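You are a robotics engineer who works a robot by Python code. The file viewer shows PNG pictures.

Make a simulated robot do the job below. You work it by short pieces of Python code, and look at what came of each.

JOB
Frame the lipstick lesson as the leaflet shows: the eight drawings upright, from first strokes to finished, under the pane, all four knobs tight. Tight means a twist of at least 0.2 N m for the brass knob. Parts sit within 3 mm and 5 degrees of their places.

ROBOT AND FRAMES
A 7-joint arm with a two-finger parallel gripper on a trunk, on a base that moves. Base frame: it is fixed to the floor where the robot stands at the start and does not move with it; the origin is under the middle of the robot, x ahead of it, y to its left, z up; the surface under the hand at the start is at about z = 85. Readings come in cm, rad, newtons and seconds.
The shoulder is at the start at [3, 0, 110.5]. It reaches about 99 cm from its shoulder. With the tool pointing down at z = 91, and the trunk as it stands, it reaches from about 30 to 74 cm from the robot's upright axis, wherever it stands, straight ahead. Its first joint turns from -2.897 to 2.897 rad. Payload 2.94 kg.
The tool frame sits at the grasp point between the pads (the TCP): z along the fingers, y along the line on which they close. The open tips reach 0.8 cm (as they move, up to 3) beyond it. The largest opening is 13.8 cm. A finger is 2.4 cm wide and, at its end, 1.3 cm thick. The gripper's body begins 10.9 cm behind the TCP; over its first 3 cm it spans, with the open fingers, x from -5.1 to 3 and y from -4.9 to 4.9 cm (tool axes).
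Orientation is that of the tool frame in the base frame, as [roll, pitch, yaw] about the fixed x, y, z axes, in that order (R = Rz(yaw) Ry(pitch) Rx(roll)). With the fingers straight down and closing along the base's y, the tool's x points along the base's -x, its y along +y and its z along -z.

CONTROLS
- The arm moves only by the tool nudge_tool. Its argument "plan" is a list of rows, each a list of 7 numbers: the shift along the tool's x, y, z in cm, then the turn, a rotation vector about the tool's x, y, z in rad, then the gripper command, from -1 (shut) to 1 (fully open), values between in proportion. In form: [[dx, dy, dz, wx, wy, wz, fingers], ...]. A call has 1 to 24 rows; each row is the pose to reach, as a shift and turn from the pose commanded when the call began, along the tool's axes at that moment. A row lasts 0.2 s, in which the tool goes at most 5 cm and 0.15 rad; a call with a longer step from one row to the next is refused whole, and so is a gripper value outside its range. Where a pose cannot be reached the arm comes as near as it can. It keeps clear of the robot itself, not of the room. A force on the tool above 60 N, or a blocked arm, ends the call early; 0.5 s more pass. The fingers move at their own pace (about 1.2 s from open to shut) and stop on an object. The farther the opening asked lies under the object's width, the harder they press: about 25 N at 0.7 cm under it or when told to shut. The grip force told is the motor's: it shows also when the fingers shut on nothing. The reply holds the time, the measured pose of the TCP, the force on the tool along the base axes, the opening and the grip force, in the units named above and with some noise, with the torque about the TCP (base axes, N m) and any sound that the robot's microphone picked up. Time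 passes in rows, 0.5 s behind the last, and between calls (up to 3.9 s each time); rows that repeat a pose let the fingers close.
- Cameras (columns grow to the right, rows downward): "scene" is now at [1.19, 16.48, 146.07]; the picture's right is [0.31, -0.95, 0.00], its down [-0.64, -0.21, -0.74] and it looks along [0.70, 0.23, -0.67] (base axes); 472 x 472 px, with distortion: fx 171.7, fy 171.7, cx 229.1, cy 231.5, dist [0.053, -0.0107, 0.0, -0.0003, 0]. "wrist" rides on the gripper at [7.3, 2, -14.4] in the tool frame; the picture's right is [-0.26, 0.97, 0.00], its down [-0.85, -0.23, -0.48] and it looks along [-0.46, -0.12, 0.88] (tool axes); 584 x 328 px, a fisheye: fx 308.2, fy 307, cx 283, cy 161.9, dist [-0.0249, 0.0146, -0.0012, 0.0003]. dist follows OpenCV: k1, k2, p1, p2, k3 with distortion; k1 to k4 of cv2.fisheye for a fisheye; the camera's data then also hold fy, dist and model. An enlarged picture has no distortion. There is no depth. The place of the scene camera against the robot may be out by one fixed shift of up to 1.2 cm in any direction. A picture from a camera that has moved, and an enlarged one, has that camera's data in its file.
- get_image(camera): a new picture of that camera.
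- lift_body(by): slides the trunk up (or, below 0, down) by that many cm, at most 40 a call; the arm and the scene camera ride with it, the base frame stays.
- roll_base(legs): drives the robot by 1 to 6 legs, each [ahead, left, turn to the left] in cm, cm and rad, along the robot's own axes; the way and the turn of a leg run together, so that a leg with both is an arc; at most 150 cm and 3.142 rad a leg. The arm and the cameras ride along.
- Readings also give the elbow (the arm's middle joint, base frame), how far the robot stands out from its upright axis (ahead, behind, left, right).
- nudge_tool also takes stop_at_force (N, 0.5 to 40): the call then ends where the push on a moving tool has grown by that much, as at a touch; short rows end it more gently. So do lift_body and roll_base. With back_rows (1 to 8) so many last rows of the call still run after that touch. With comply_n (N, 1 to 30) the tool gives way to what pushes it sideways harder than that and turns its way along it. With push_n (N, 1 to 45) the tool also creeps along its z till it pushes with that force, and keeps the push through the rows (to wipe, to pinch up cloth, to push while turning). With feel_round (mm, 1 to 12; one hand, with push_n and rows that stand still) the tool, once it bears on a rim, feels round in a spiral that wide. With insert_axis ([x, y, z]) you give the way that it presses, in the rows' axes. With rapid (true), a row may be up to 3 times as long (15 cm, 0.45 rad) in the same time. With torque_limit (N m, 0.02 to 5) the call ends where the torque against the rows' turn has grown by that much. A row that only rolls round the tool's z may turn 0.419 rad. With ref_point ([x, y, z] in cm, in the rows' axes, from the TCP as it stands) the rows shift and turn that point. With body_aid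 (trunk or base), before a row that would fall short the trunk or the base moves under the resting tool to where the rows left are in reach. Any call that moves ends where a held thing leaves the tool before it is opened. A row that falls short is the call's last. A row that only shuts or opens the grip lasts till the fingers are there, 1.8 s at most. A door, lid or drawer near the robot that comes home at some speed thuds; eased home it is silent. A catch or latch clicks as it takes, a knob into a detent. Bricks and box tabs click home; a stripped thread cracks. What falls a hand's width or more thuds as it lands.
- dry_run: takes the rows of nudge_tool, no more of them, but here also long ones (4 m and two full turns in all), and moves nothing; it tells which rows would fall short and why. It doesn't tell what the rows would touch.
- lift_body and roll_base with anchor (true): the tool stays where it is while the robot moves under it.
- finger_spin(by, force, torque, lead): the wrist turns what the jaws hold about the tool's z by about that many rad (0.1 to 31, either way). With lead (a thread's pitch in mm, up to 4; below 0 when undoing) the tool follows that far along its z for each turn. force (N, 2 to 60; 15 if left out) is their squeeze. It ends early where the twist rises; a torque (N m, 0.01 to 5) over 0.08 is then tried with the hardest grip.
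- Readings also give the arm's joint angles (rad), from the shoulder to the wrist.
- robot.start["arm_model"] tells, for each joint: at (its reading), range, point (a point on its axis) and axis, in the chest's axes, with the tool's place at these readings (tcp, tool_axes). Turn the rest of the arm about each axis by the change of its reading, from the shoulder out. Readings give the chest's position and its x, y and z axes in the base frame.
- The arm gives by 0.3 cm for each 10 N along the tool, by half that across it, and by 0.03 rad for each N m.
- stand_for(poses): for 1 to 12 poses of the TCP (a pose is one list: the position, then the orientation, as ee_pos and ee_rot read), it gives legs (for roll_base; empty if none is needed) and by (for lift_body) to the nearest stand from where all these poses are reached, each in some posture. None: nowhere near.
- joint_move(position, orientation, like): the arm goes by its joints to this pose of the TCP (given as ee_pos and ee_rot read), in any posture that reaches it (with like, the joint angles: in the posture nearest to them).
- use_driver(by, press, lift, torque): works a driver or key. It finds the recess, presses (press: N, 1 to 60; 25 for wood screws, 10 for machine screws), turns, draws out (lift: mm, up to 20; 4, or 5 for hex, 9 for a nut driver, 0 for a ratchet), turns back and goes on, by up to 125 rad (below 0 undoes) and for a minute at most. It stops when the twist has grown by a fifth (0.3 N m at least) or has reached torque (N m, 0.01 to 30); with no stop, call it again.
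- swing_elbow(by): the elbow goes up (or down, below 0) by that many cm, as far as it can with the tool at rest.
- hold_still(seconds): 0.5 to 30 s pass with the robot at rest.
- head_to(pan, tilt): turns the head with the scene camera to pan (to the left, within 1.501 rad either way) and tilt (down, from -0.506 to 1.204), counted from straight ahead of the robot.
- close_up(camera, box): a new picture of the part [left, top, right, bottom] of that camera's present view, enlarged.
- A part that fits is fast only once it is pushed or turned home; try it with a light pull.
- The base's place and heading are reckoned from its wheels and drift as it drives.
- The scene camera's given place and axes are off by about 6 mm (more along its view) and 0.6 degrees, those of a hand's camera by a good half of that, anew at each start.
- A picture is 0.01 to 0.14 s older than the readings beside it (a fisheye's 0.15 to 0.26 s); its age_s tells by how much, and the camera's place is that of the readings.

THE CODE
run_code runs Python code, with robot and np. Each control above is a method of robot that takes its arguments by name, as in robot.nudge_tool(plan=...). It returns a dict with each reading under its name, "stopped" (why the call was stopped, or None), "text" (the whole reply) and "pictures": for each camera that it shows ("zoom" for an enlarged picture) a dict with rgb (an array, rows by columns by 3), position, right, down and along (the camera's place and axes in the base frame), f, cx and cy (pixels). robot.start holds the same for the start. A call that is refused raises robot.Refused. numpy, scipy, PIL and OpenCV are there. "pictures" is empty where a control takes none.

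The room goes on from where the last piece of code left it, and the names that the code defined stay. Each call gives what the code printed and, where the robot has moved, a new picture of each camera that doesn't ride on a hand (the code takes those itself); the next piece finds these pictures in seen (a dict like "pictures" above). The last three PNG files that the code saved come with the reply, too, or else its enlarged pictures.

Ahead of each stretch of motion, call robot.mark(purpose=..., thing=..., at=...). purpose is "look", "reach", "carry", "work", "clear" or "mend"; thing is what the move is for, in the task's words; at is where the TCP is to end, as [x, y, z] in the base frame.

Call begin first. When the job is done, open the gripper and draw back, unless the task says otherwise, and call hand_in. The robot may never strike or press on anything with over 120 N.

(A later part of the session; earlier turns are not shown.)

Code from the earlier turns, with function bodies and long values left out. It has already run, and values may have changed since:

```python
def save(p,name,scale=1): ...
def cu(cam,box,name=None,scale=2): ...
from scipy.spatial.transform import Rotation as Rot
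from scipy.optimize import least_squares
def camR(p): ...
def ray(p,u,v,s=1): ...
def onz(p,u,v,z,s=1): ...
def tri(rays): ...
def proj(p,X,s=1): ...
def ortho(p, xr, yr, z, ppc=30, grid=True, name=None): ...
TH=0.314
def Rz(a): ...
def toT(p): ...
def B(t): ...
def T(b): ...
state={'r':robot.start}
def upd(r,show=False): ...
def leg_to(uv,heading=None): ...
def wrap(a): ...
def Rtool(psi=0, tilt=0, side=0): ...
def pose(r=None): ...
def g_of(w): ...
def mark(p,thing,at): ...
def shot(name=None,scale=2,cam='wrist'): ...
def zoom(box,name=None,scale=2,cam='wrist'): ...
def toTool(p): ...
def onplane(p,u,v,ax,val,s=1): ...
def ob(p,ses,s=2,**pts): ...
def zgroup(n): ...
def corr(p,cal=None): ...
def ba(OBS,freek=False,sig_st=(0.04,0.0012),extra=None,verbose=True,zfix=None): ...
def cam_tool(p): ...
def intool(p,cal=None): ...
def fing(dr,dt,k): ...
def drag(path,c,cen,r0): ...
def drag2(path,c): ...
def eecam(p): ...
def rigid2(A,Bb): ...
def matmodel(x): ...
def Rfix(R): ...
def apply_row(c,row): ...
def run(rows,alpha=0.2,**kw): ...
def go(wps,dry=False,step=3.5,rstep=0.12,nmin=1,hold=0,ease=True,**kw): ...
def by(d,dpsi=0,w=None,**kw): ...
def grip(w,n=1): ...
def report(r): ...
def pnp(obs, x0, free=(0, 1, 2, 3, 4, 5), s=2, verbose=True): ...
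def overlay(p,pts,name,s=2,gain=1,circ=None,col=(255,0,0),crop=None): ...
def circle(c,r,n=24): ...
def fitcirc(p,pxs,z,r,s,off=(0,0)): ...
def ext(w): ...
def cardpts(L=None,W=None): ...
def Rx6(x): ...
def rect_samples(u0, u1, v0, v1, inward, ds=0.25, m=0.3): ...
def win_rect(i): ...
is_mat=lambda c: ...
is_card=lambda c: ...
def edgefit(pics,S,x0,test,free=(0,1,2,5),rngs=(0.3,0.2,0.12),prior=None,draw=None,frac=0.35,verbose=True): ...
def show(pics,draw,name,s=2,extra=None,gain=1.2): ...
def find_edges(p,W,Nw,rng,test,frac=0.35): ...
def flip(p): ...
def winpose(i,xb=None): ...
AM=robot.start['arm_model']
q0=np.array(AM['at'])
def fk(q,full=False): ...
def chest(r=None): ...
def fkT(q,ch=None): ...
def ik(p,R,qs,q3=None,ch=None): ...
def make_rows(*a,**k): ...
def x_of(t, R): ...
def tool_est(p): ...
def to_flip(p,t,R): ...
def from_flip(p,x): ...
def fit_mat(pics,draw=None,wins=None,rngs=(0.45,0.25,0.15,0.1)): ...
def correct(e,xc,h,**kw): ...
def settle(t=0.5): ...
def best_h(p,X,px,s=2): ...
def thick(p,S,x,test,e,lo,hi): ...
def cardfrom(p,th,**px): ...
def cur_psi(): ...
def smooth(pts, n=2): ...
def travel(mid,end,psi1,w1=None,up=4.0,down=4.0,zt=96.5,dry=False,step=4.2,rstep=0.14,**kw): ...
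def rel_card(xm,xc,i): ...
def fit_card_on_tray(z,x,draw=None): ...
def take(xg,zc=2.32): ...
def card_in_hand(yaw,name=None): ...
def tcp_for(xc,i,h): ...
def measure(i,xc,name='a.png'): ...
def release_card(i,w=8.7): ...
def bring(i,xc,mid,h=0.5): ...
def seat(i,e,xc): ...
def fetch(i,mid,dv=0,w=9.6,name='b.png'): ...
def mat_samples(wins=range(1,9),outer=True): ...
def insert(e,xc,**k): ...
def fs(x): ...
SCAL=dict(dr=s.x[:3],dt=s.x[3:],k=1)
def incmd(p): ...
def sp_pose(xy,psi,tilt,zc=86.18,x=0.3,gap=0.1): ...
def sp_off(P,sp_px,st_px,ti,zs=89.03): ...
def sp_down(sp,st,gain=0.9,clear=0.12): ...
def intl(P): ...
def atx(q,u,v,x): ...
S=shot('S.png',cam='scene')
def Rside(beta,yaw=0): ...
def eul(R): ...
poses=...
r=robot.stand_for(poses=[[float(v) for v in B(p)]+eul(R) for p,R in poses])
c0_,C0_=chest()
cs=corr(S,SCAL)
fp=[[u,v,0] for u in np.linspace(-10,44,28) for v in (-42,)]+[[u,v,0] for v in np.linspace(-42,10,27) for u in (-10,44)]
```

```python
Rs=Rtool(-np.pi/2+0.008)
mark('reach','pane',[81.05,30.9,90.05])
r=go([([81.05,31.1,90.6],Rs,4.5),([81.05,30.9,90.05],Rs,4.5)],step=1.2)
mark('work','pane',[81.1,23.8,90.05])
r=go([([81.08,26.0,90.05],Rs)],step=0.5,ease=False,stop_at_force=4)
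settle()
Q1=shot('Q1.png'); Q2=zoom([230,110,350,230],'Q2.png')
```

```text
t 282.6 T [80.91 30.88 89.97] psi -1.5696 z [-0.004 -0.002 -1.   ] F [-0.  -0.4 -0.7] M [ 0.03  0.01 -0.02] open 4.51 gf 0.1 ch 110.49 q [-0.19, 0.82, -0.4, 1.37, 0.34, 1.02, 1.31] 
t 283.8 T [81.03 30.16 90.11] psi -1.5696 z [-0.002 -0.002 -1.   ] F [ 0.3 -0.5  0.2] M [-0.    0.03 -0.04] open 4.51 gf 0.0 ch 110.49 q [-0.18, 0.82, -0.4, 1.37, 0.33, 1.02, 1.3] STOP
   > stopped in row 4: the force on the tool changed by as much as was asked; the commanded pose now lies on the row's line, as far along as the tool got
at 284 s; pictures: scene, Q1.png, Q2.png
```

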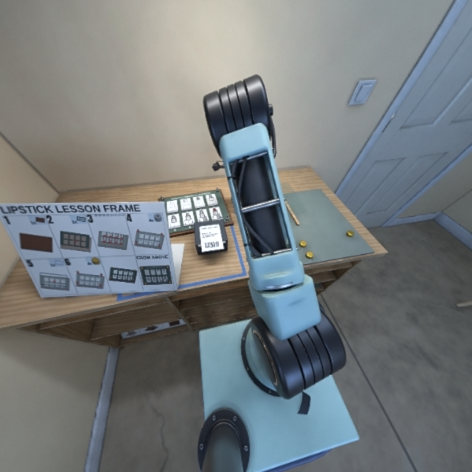

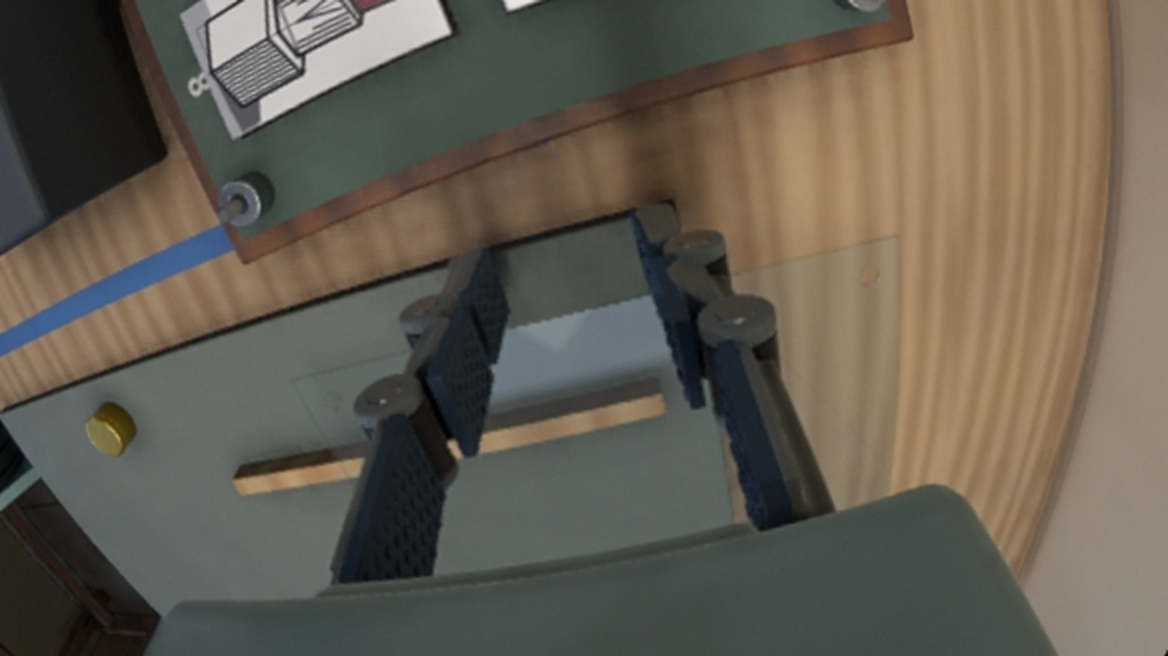

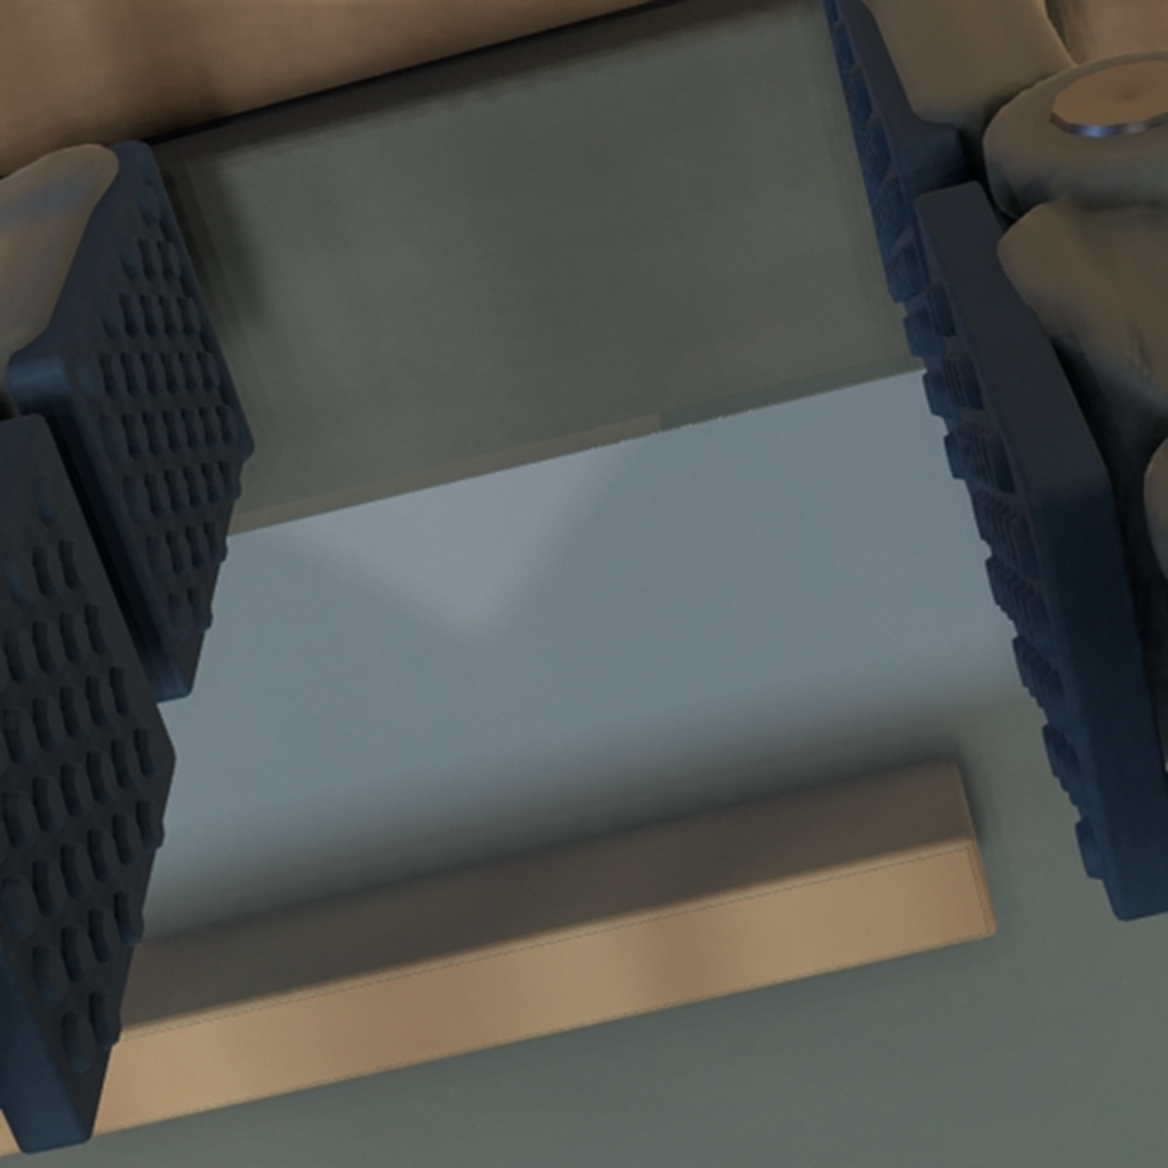

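```python
Q3=zoom([135,170,195,230],'Q3.png')
Q4=zoom([405,100,465,160],'Q4.png')
cq=incmd(Q2); print(onz(cq,230,535,86.98,2),onz(cq,920,370,86.98,2), state['cmd'][0])
q=intl(Q2); o,d=ray(q,252,450,2); print('pad corner',o+d*(-1.2-o[0])/d[0])
```

```text
[78.335 28.247 86.98 ] [83.381 28.281 86.98 ] [81.027 30.158 90.11 ]
pad corner [-1.2   -2.302  2.972]
at 284 s; pictures: Q3.png, Q4.png
```

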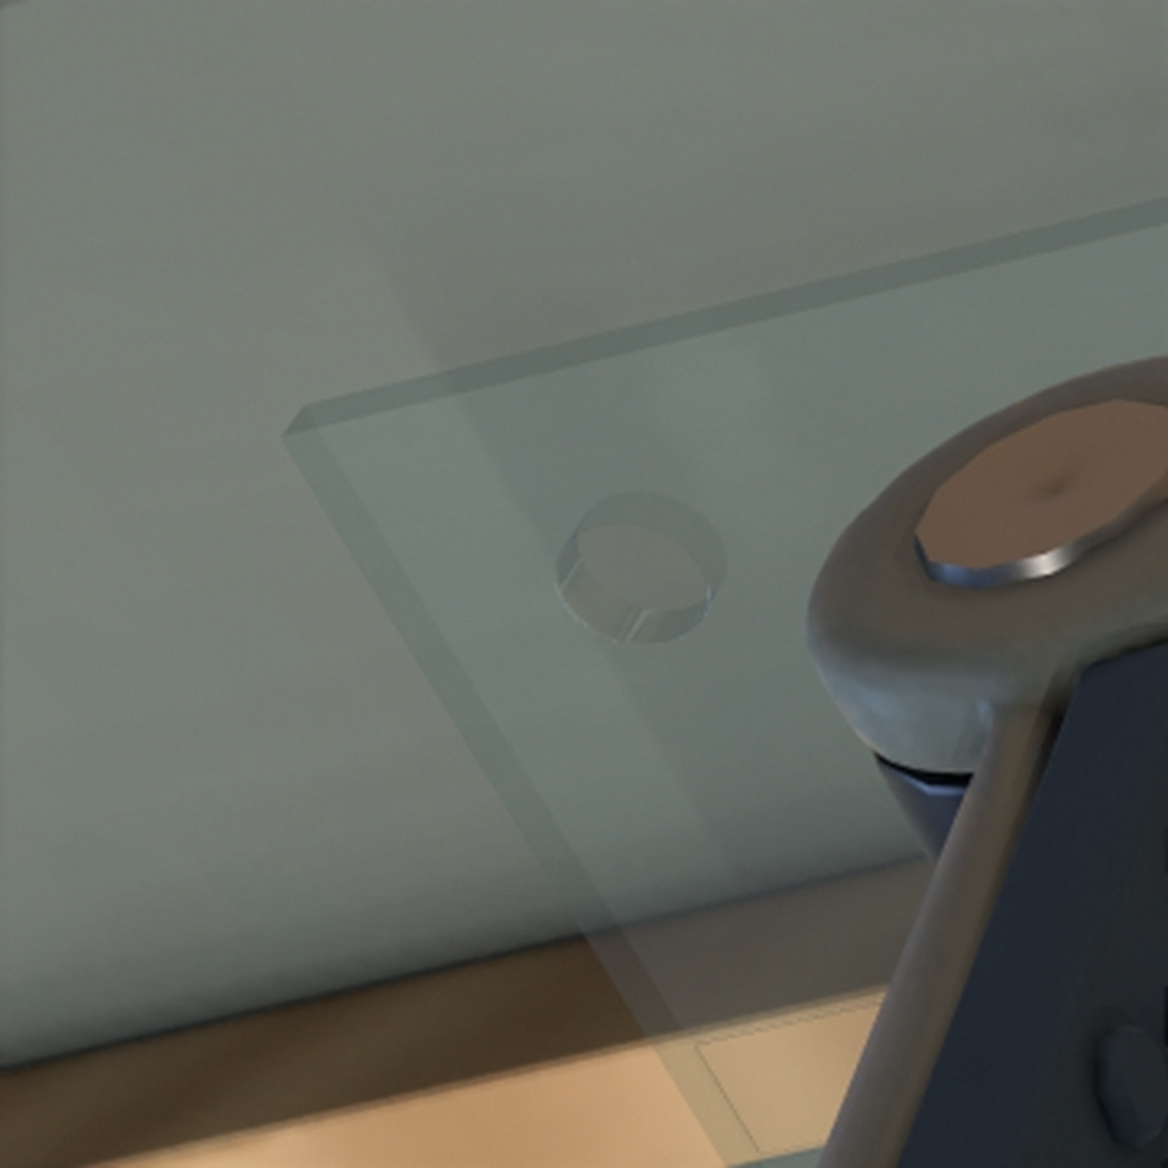

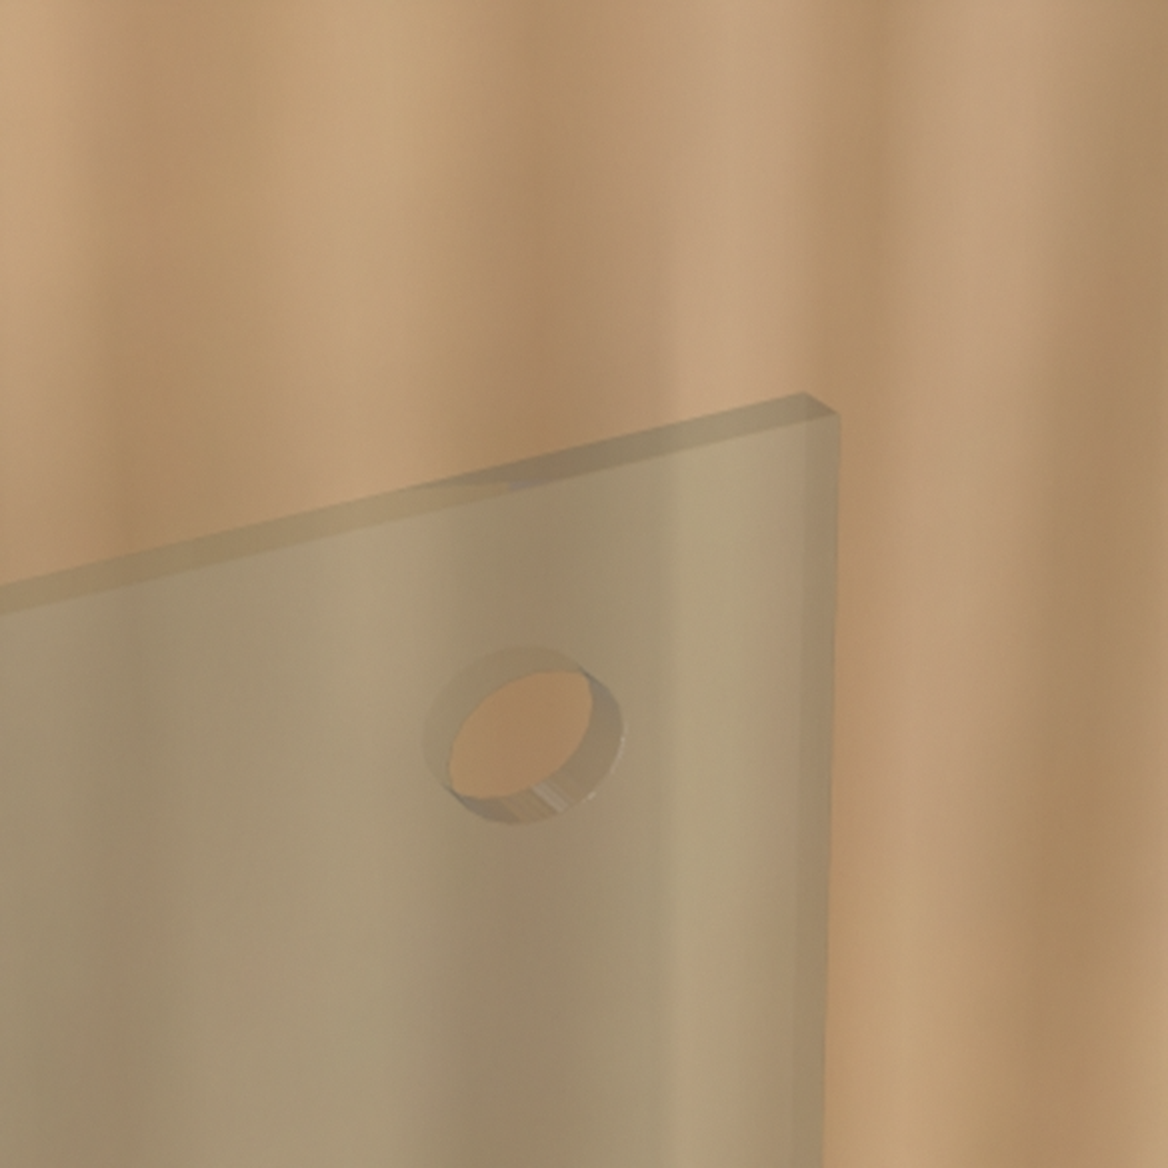

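```python
c2,c3=incmd(Q3),incmd(Q4)
for z in (86.9,87.0,87.1):
    a=onz(c2,633,583,z,2); b=onz(c3,536,747,z,2); print(z,a,b,np.linalg.norm(a-b))
print(state['cmd'][0][2]-3.18)
```

```text
86.9 [70.714 26.853 86.9  ] [91.259 27.019 86.9  ] 20.54581264250609
87.0 [70.781 26.912 87.   ] [91.213 27.077 87.   ] 20.433151737378594
87.1 [70.848 26.97  87.1  ] [91.168 27.134 87.1  ] 20.3204908322511
86.92999999999999
at 284 s; pictures: none, as the robot has not moved
```

```python
t_,R_=state['cmd']; z_=t_[2]-0.03
r=go([([81.05,29.5,z_],R_),([81.1,23.85,z_],R_)],step=0.45,ease=False,stop_at_force=10)
settle()
Q5=shot('Q5.png'); Q6=zoom([230,110,350,230],'Q6.png')
```

```text
t 287.7 T [81.03 23.8  90.07] psi -1.5696 z [-0.004 -0.001 -1.   ] F [-0.2  1.1 -0.6] M [ 0.02  0.   -0.06] open 4.51 gf 0.2 ch 110.49 q [-0.06, 0.84, -0.4, 1.33, 0.34, 1.04, 1.19]
at 288 s; pictures: scene, Q5.png, Q6.png
```

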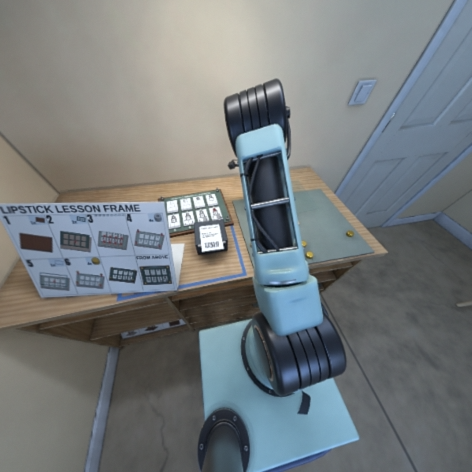

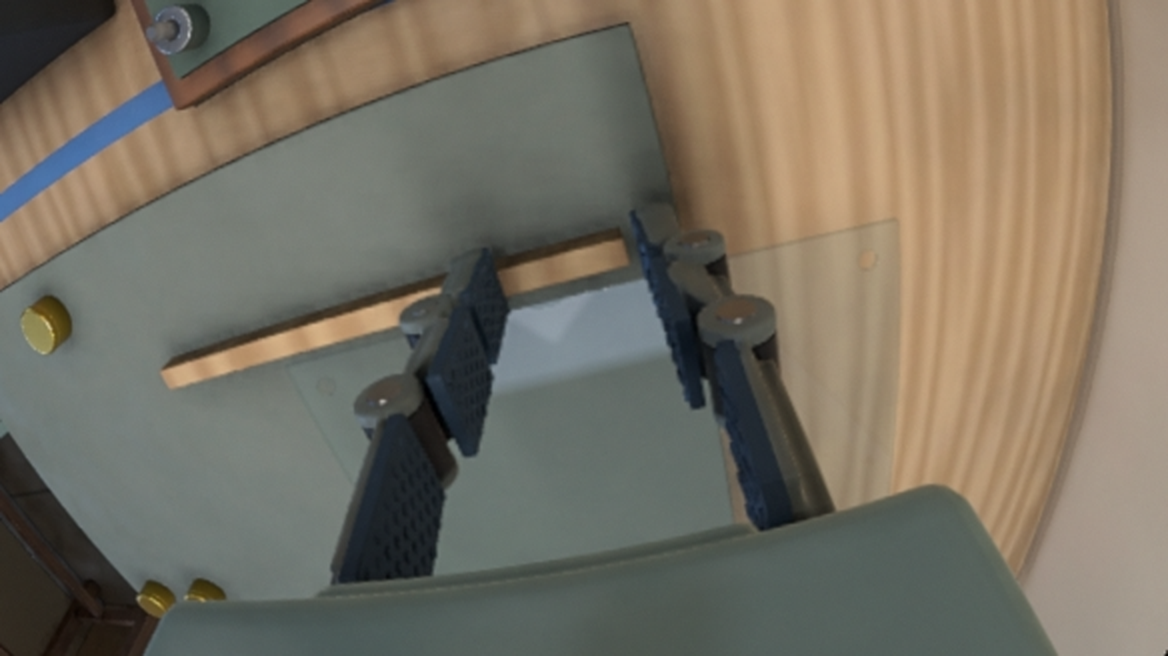

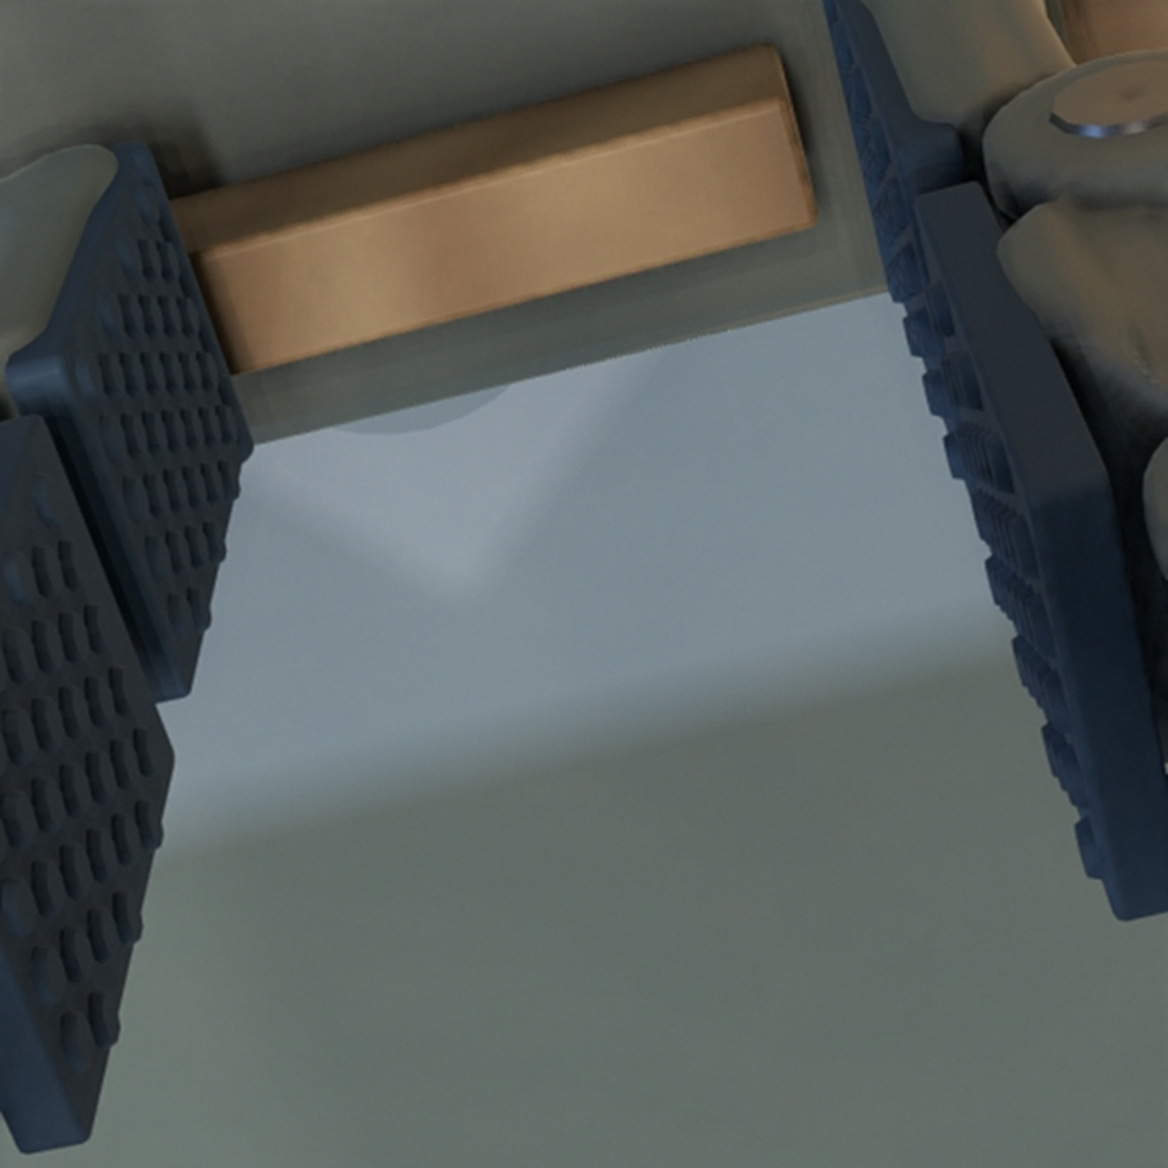

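```python
t_,R_=state['cmd']
mark('clear','pane',t_+[0,0.5,1.5])
r=go([(t_+[0,0.45,0.05],R_),(t_+[0,0.6,1.5],R_)],step=0.35,ease=False)
settle()
Q7=shot('Q7.png')
Rg=Rside(0.21,0.008)
t_,R_=state['cmd']
wps=[(t_+[0,0.5,2],R_),([81.1,33.5,97.5],Rg,5.0)]
go(wps,dry=True,step=4,rstep=0.14);
```

```text
t 289.9 T [81.23 24.48 91.44] psi -1.5696 z [-0.002 -0.002 -1.   ] F [-0.9  0.2  0.1] M [ 0.01 -0.    0.03] open 4.51 gf 0.1 ch 110.49 q [-0.08, 0.82, -0.4, 1.32, 0.33, 1.06, 1.21] 
16 every row is in reach
at 290 s; pictures: scene, Q7.png
```

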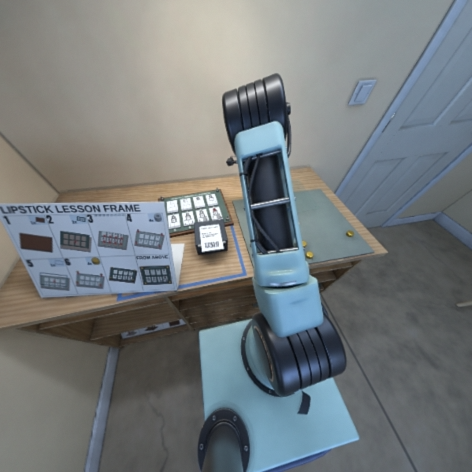

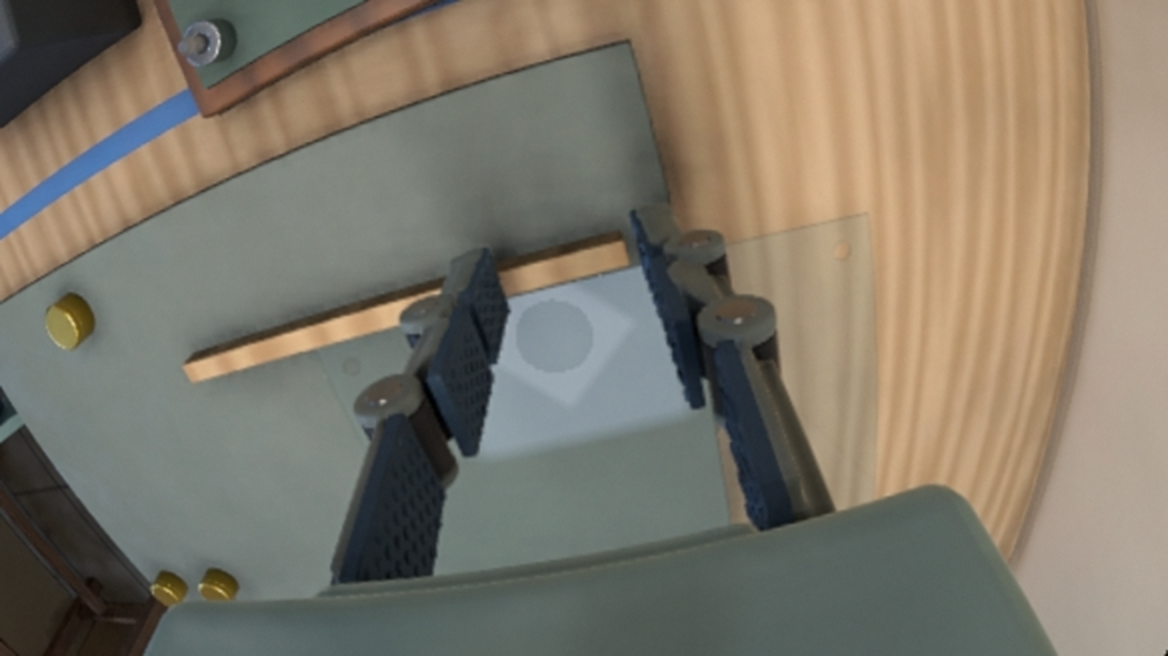

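```python
Q8=zoom([146,153,206,213],'Q8.png')
Q9=zoom([391,95,451,155],'Q9.png')
```

```text
at 290 s; pictures: Q8.png, Q9.png
```

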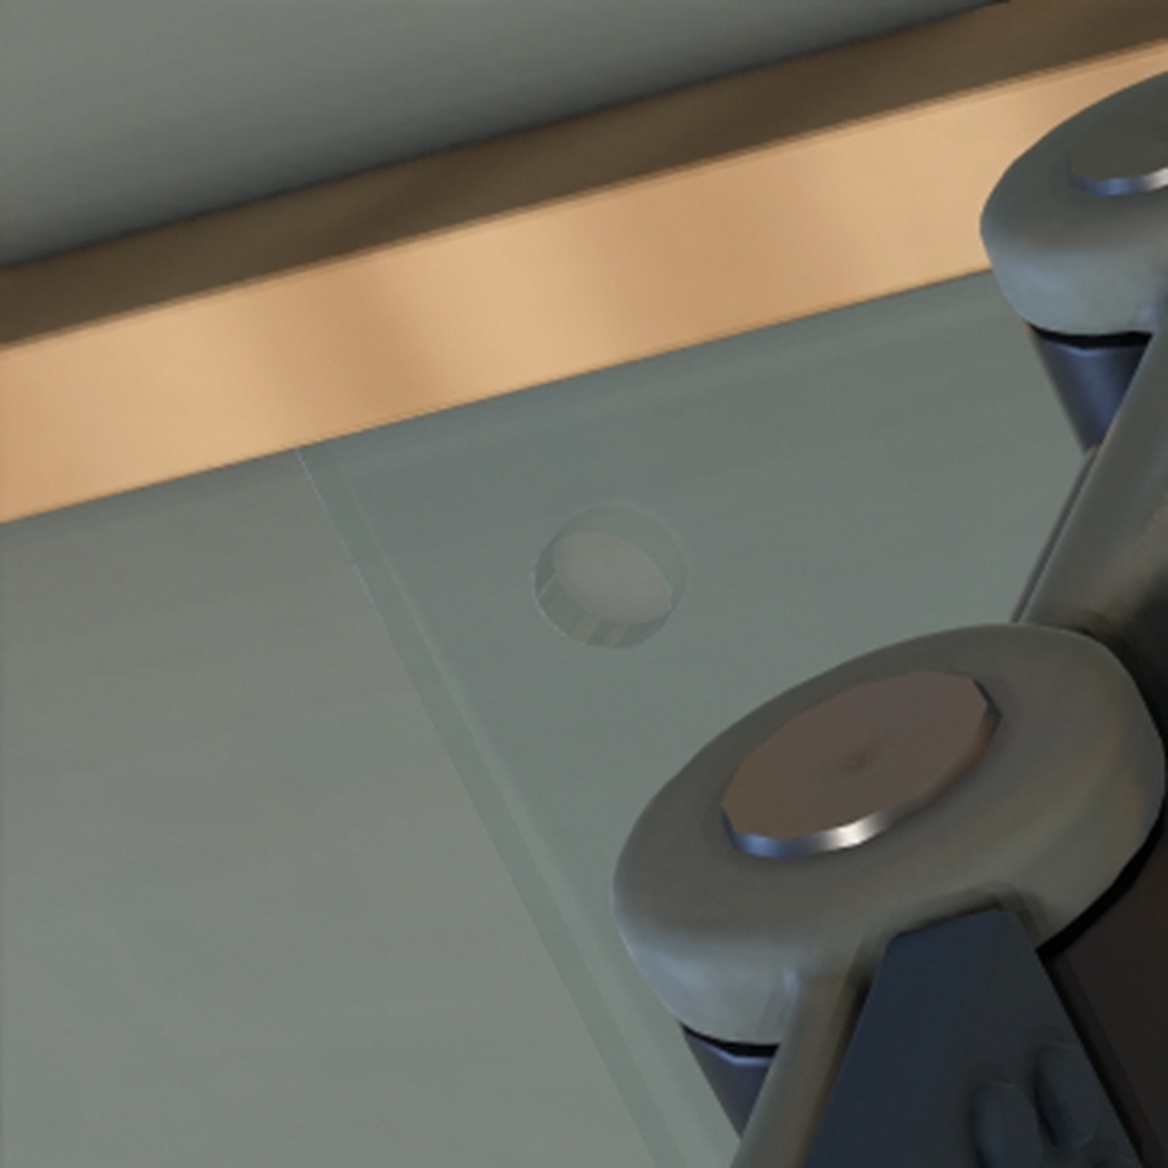

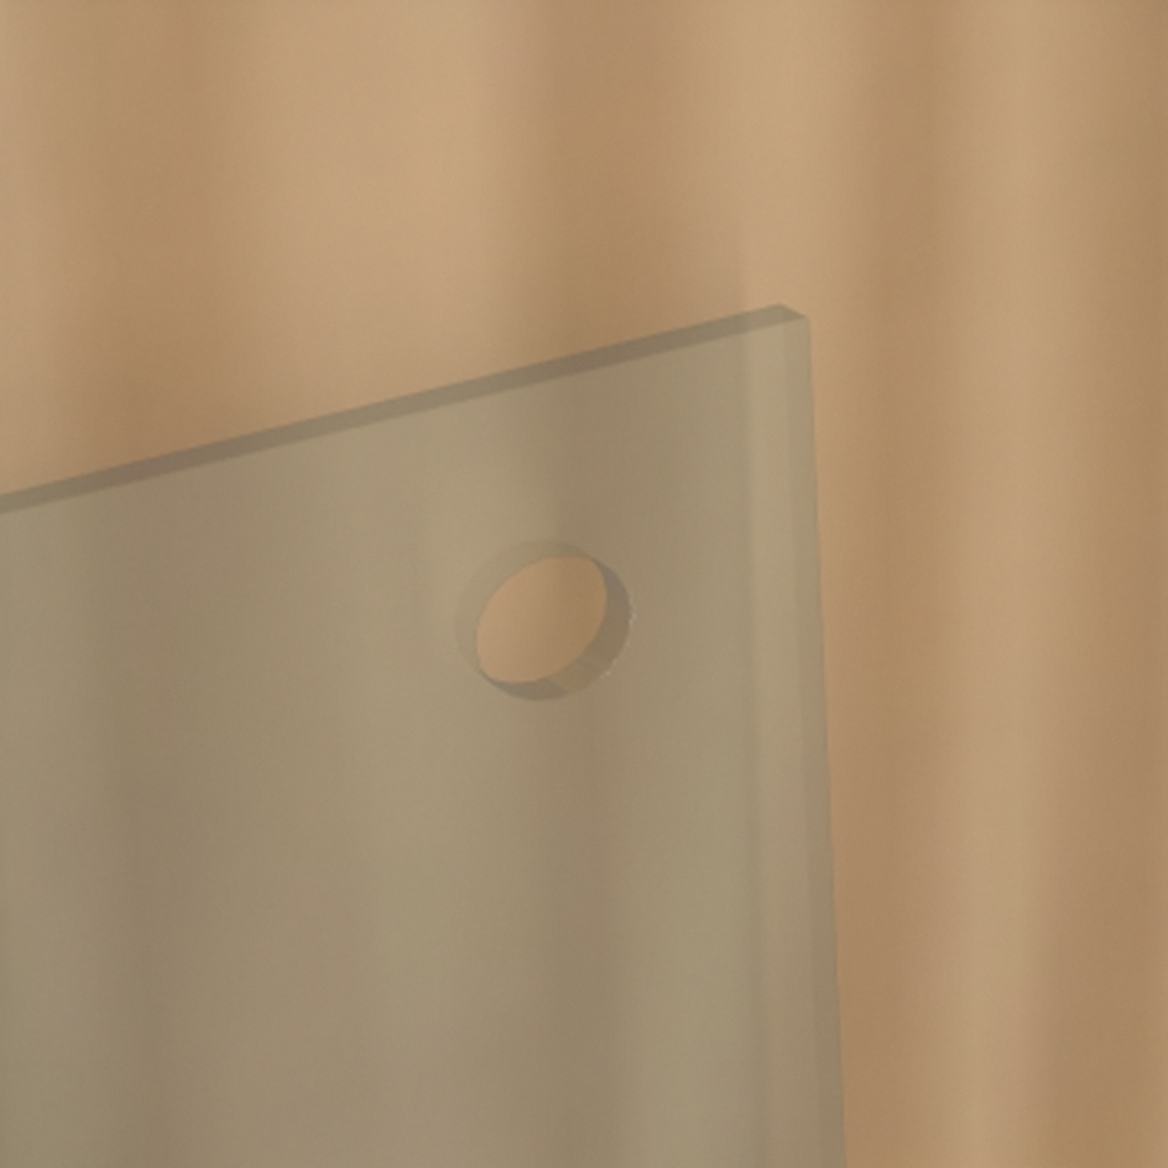

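```python
c2,c3=incmd(Q8),incmd(Q9)
for z in (85.85,85.95):
    a=onz(c2,602,590,z,2); b=onz(c3,554,628,z,2); print(z,a,b,np.linalg.norm(a-b))
HL=(a,b)
mark('reach','pane',[81.1,-12.5,90])
r=go(wps,step=4,rstep=0.14)
before=(state['cmd'][0].copy(),state['r']['robot x, y, heading'])
leg=leg_to((19.3,-12)); print(leg)
r=upd(robot.roll_base(legs=[leg])); report(r); print(r['robot x, y, heading'],T(list(r['robot x, y, heading'][:2])+[0]))
settle(); state['cmd']=pose()
R1=shot('R1.png')
```

```text
85.85 [70.821 21.148 85.85 ] [91.313 21.225 85.85 ] 20.491697458674917
85.95 [70.88  21.199 85.95 ] [91.273 21.277 85.95 ] 20.392813353522275
t 294.1 T [80.95 33.42 97.53] psi 0.0218 z [-0.012  0.977 -0.212] F [ 0.6  0.1 -1. ] M [ 0.01 -0.    0.01] open 4.93 gf 0.1 ch 110.49 q [0.63, 1.22, 0.41, 1.02, 0.81, 1.63, -0.61] 
[-0.22982773711249313, -45.97697338123442, -0.01100000000000001]
t 298.5 T [ 81.08 -13.63  97.56] psi -0.0117 z [ 0.002  0.978 -0.211] F [-0.6 -1.3  0.5] M [ 0.01 -0.   -0.01] open 4.93 gf 0.1 ch 110.52 q [0.63, 1.22, 0.41, 1.02, 0.81, 1.63, -0.61] 
[22.21, -6.27, 0.308] [ 19.187 -12.823   0.   ]
at 299 s; pictures: scene, R1.png
```

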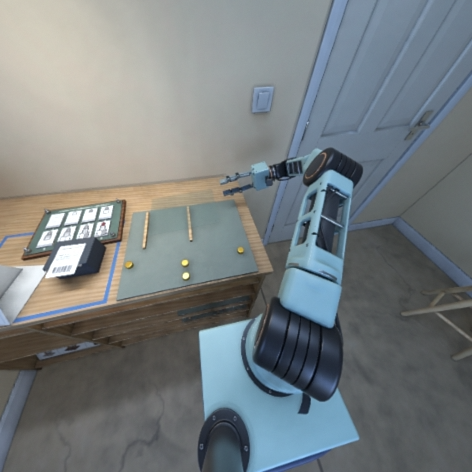

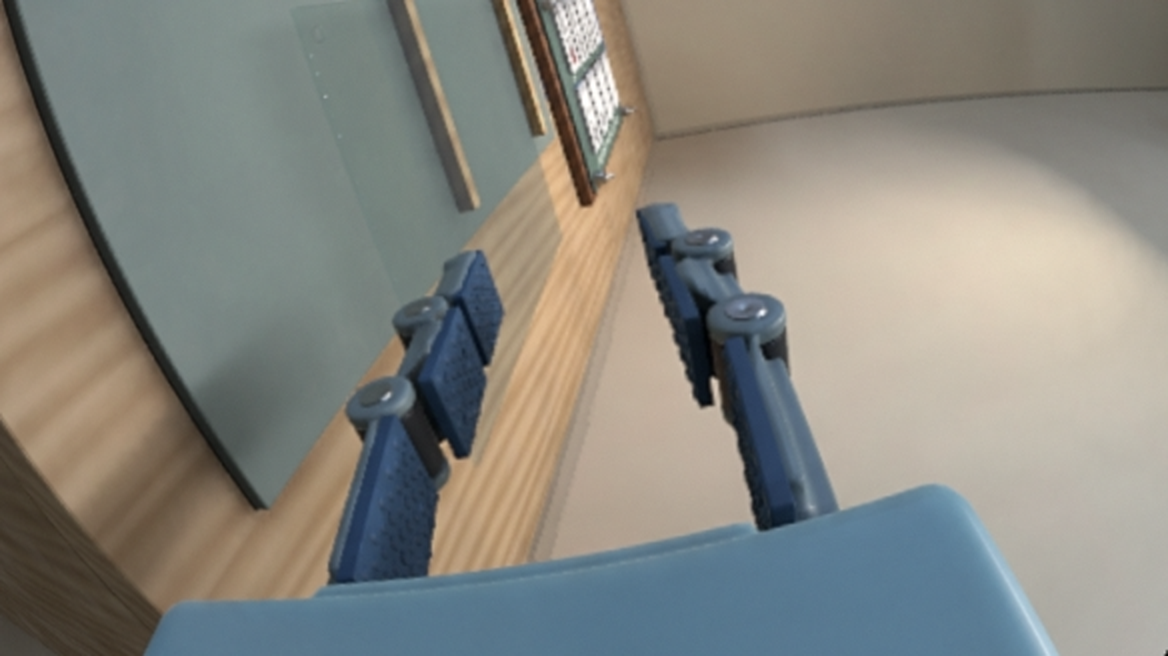

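```python
R2=zoom([130,0,190,60],'R2.png')
R3=zoom([222,55,282,115],'R3.png')
R4=zoom([278,45,338,105],'R4.png')
```

```text
at 299 s; pictures: R2.png, R3.png, R4.png
```

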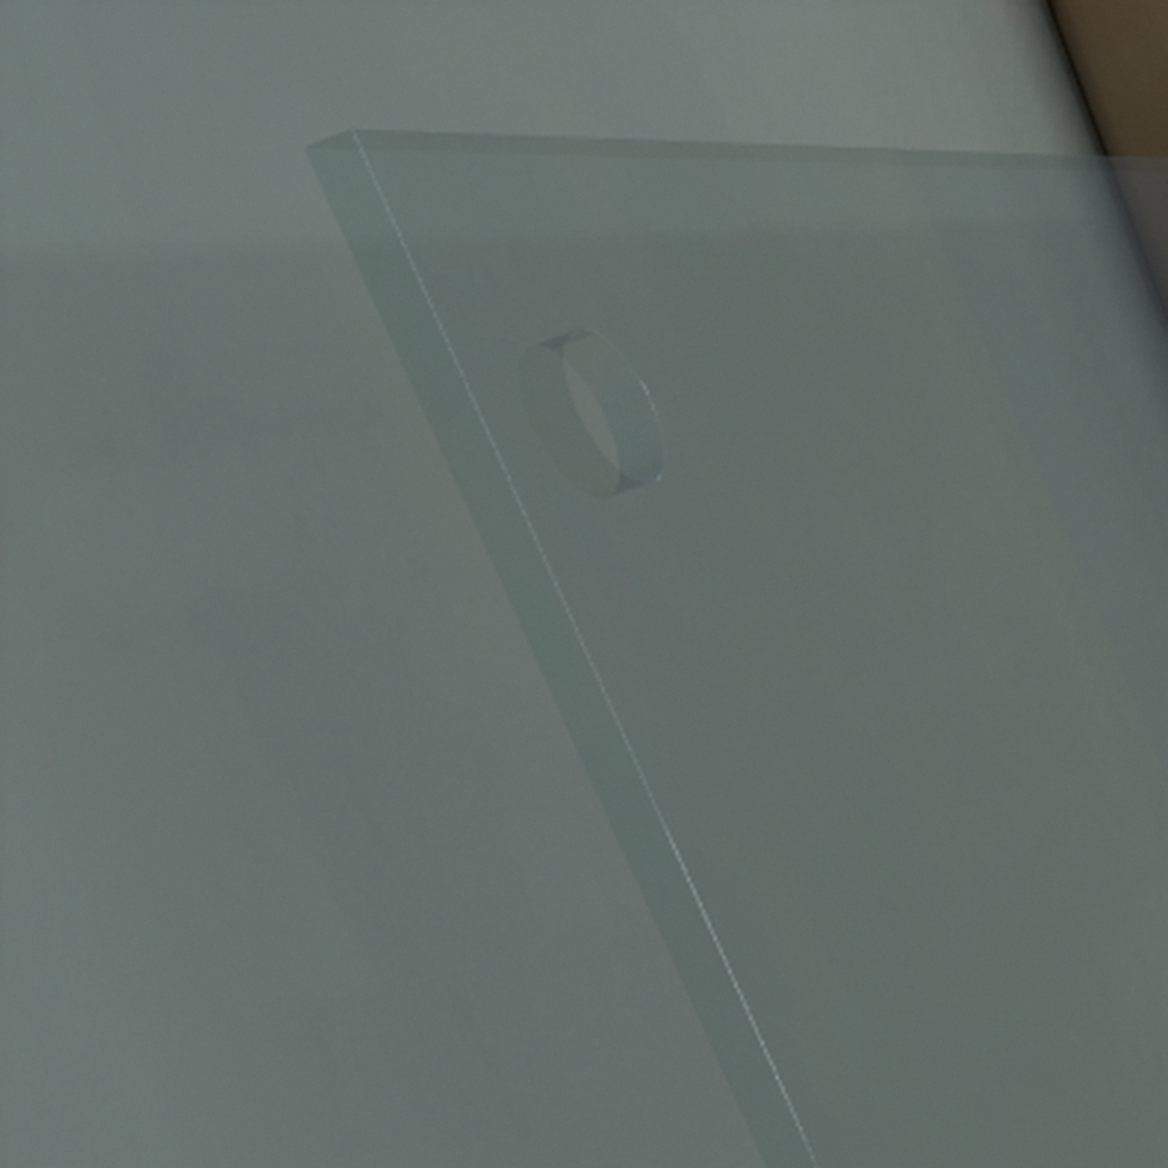

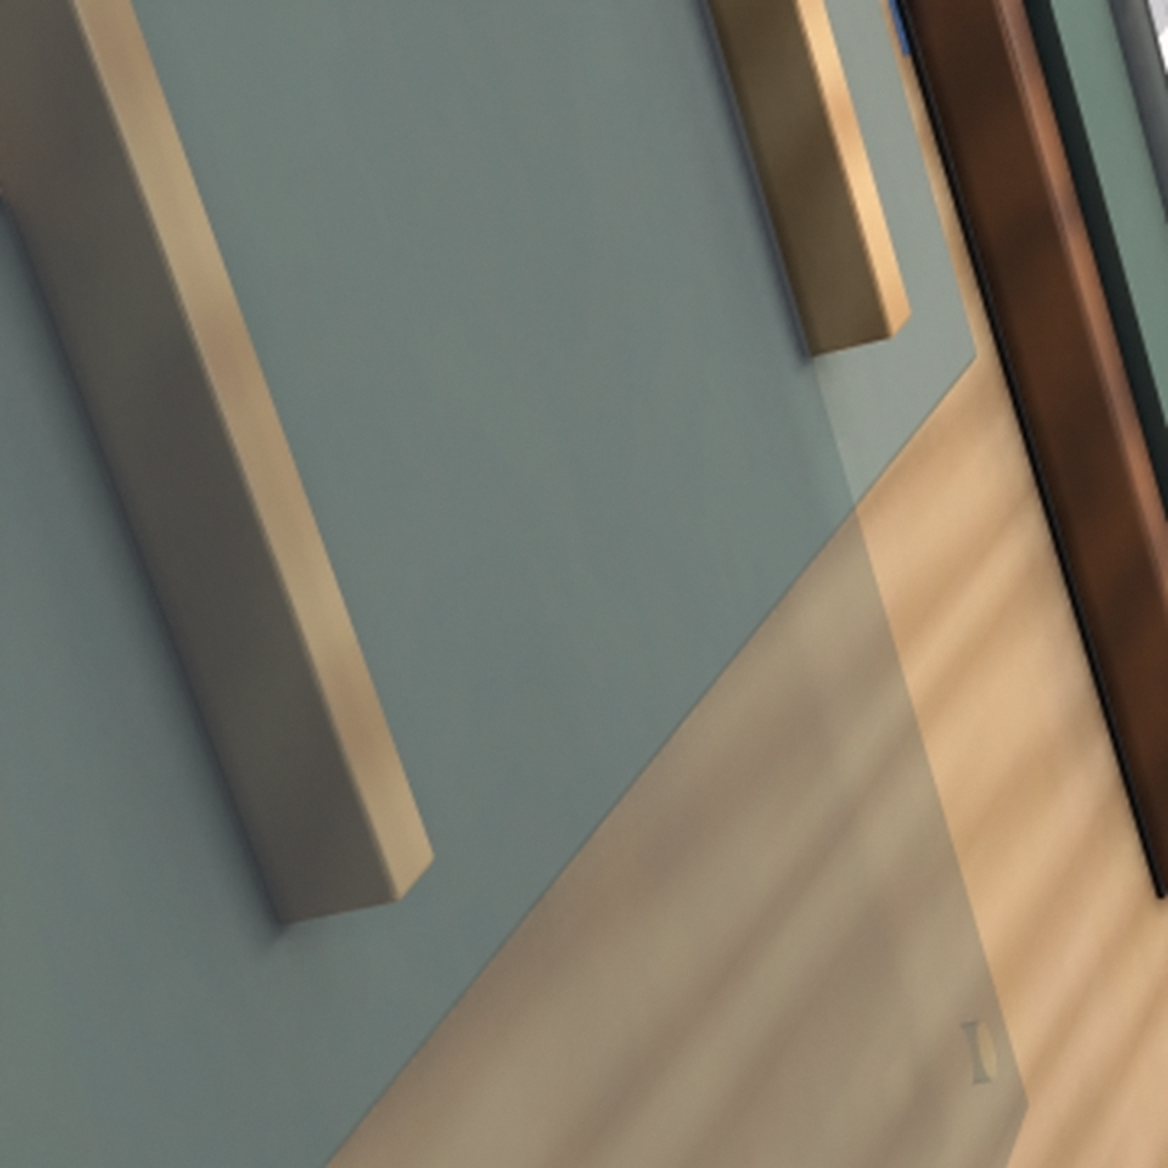

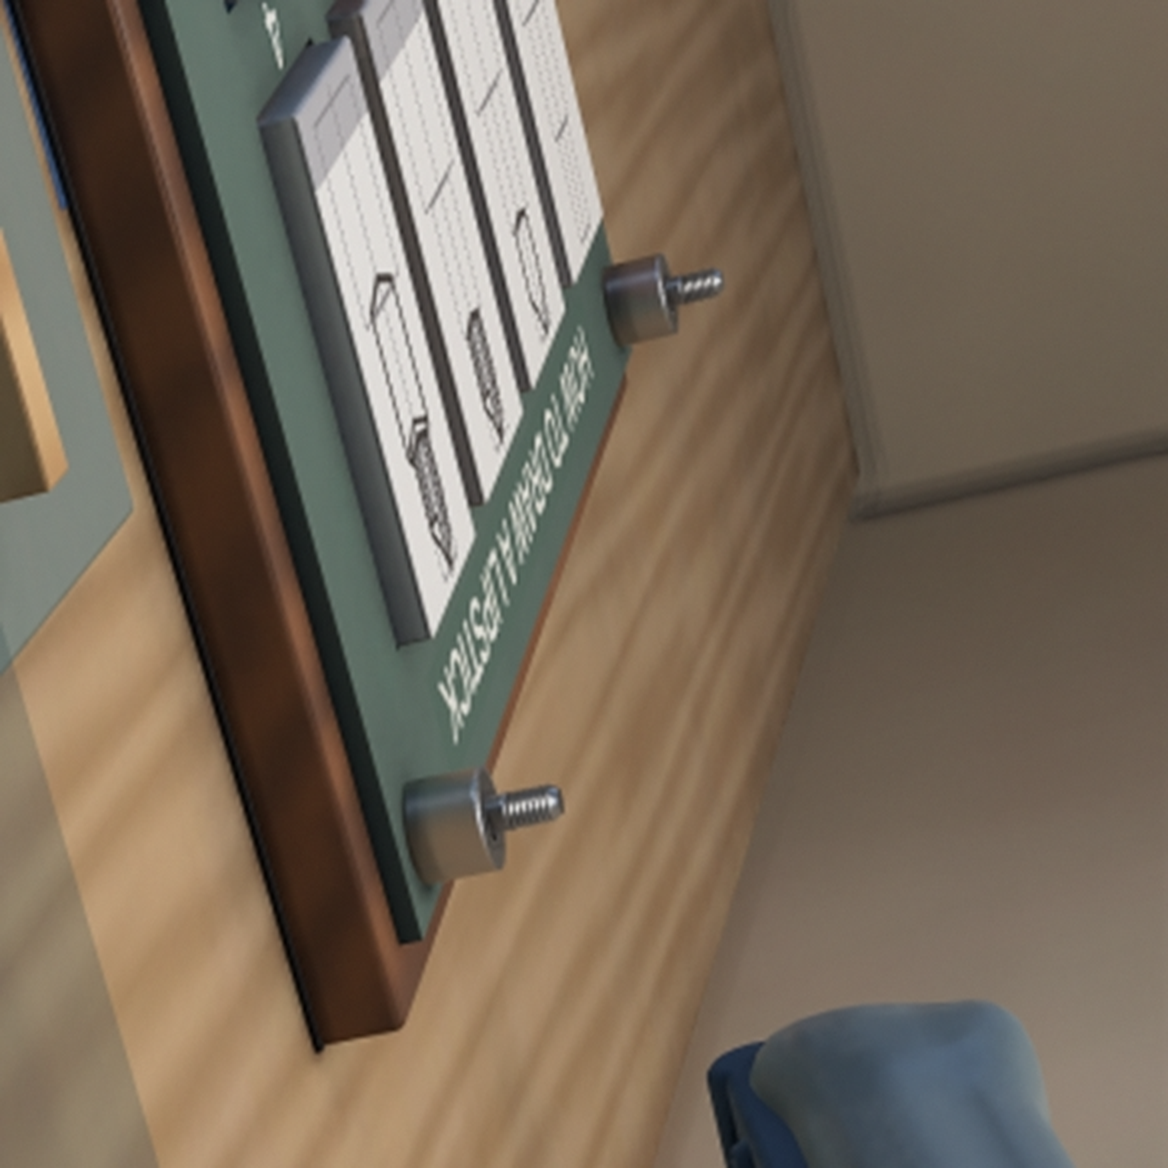

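```python
PW,PL=11.5,15.0   # half sizes of the pane; holes at 10.2, 13.71
def pane_pts(c,yaw,slope,roll=0):
    # c: centre of the underside; slope>0: the left end is lower
    Rp=Rz(yaw)@Rot.from_rotvec([-slope,0,0]).as_matrix()@Rot.from_rotvec([0,roll,0]).as_matrix()
    D={}
    for n,(a,b) in dict(FL=(-1,1),FR=(-1,-1),BL=(1,1),BR=(1,-1)).items():
        for t,h in (('t',0.3),('b',0)):
            D['c'+n+t]=c+Rp@[a*PW,b*PL,h]; D['h'+n+t]=c+Rp@[a*10.2,b*13.71,h]
    return D
sl=0.073
PN=pane_pts(np.array([81.13,7.54,85.58+15*np.sin(sl)]),0.004,sl); print(PN['hFLt'],PN['hBLt'],PN['cFRb'])
ST={'FR':np.array([71.42,35.40,89.0]),'BR':np.array([91.75,37.0,89.0]),'BL':np.array([89.6,64.35,89.0]),'FL':np.array([69.26,62.72,89.0])}
obs=[(R2,(353,130),PN['cFRt']),(R2,(305,149),PN['cFRb']),(R2,(613,405),PN['hFRt']),(R2,(569,421),PN['hFRb']),(R3,(1028,1103),PN['cBLt']),
     (R3,(891,337),np.array([82.93,23.05,86.76])),(R4,(560,801),ST['BR']),(R4,(720,281),ST['BL'])]
def reg(obs,piv=np.array([81,10,87.]),sig=(1,1,0.12,0.02,0.004,0.004)):
    cams=[incmd(o[0]) for o in obs]
    def tf(x,X): return Rot.from_rotvec([x[4],x[5],x[3]]).as_matrix()@(X-piv)+piv+x[:3]
    def f(x):
        res=[]
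        for c,o in zip(cams,obs):
            X=tf(x,o[2]); res+=list((proj(c,X,2)[0]-o[1])*np.linalg.norm(X-c['position'])/(2*c['f'])/0.06)
        return np.r_[res,x/np.array(sig)]
    s=least_squares(f,np.zeros(6)); cov=np.linalg.inv(s.jac.T@s.jac)
    print('x',s.x.round(4),'sd',np.sqrt(np.diag(cov)).round(3)); print('res cm',(s.fun[:-6]*0.06).round(2))
    return lambda X: tf(s.x,np.array(X,float))
W=reg(obs)
print({k:W(PN[k]).round(2) for k in ('cFRb','cBRb','cFLb')},{k:W(v).round(2) for k,v in ST.items()})
```

```text
[70.875 21.194 85.973] [91.275 21.276 85.973] [69.69  -7.466 87.768]
x [ 0.196  0.142  0.099 -0.004 -0.003 -0.   ] sd [0.016 0.116 0.061 0.001 0.001 0.003]
res cm [-0.   -0.   -0.01 -0.    0.01  0.02 -0.    0.02 -0.01  0.02 -0.03 -0.07 -0.   -0.01  0.02  0.03]
{'cFRb': array([69.82, -7.28, 87.91]), 'cBRb': array([92.82, -7.27, 87.91]), 'cFLb': array([69.81, 22.64, 85.64])} {'FR': array([71.71, 35.58, 89.03]), 'BR': array([92.05, 37.11, 89.03]), 'BL': array([90.  , 64.46, 88.96]), 'FL': array([69.66, 62.91, 88.96])}
at 299 s; pictures: none, as the robot has not moved
```

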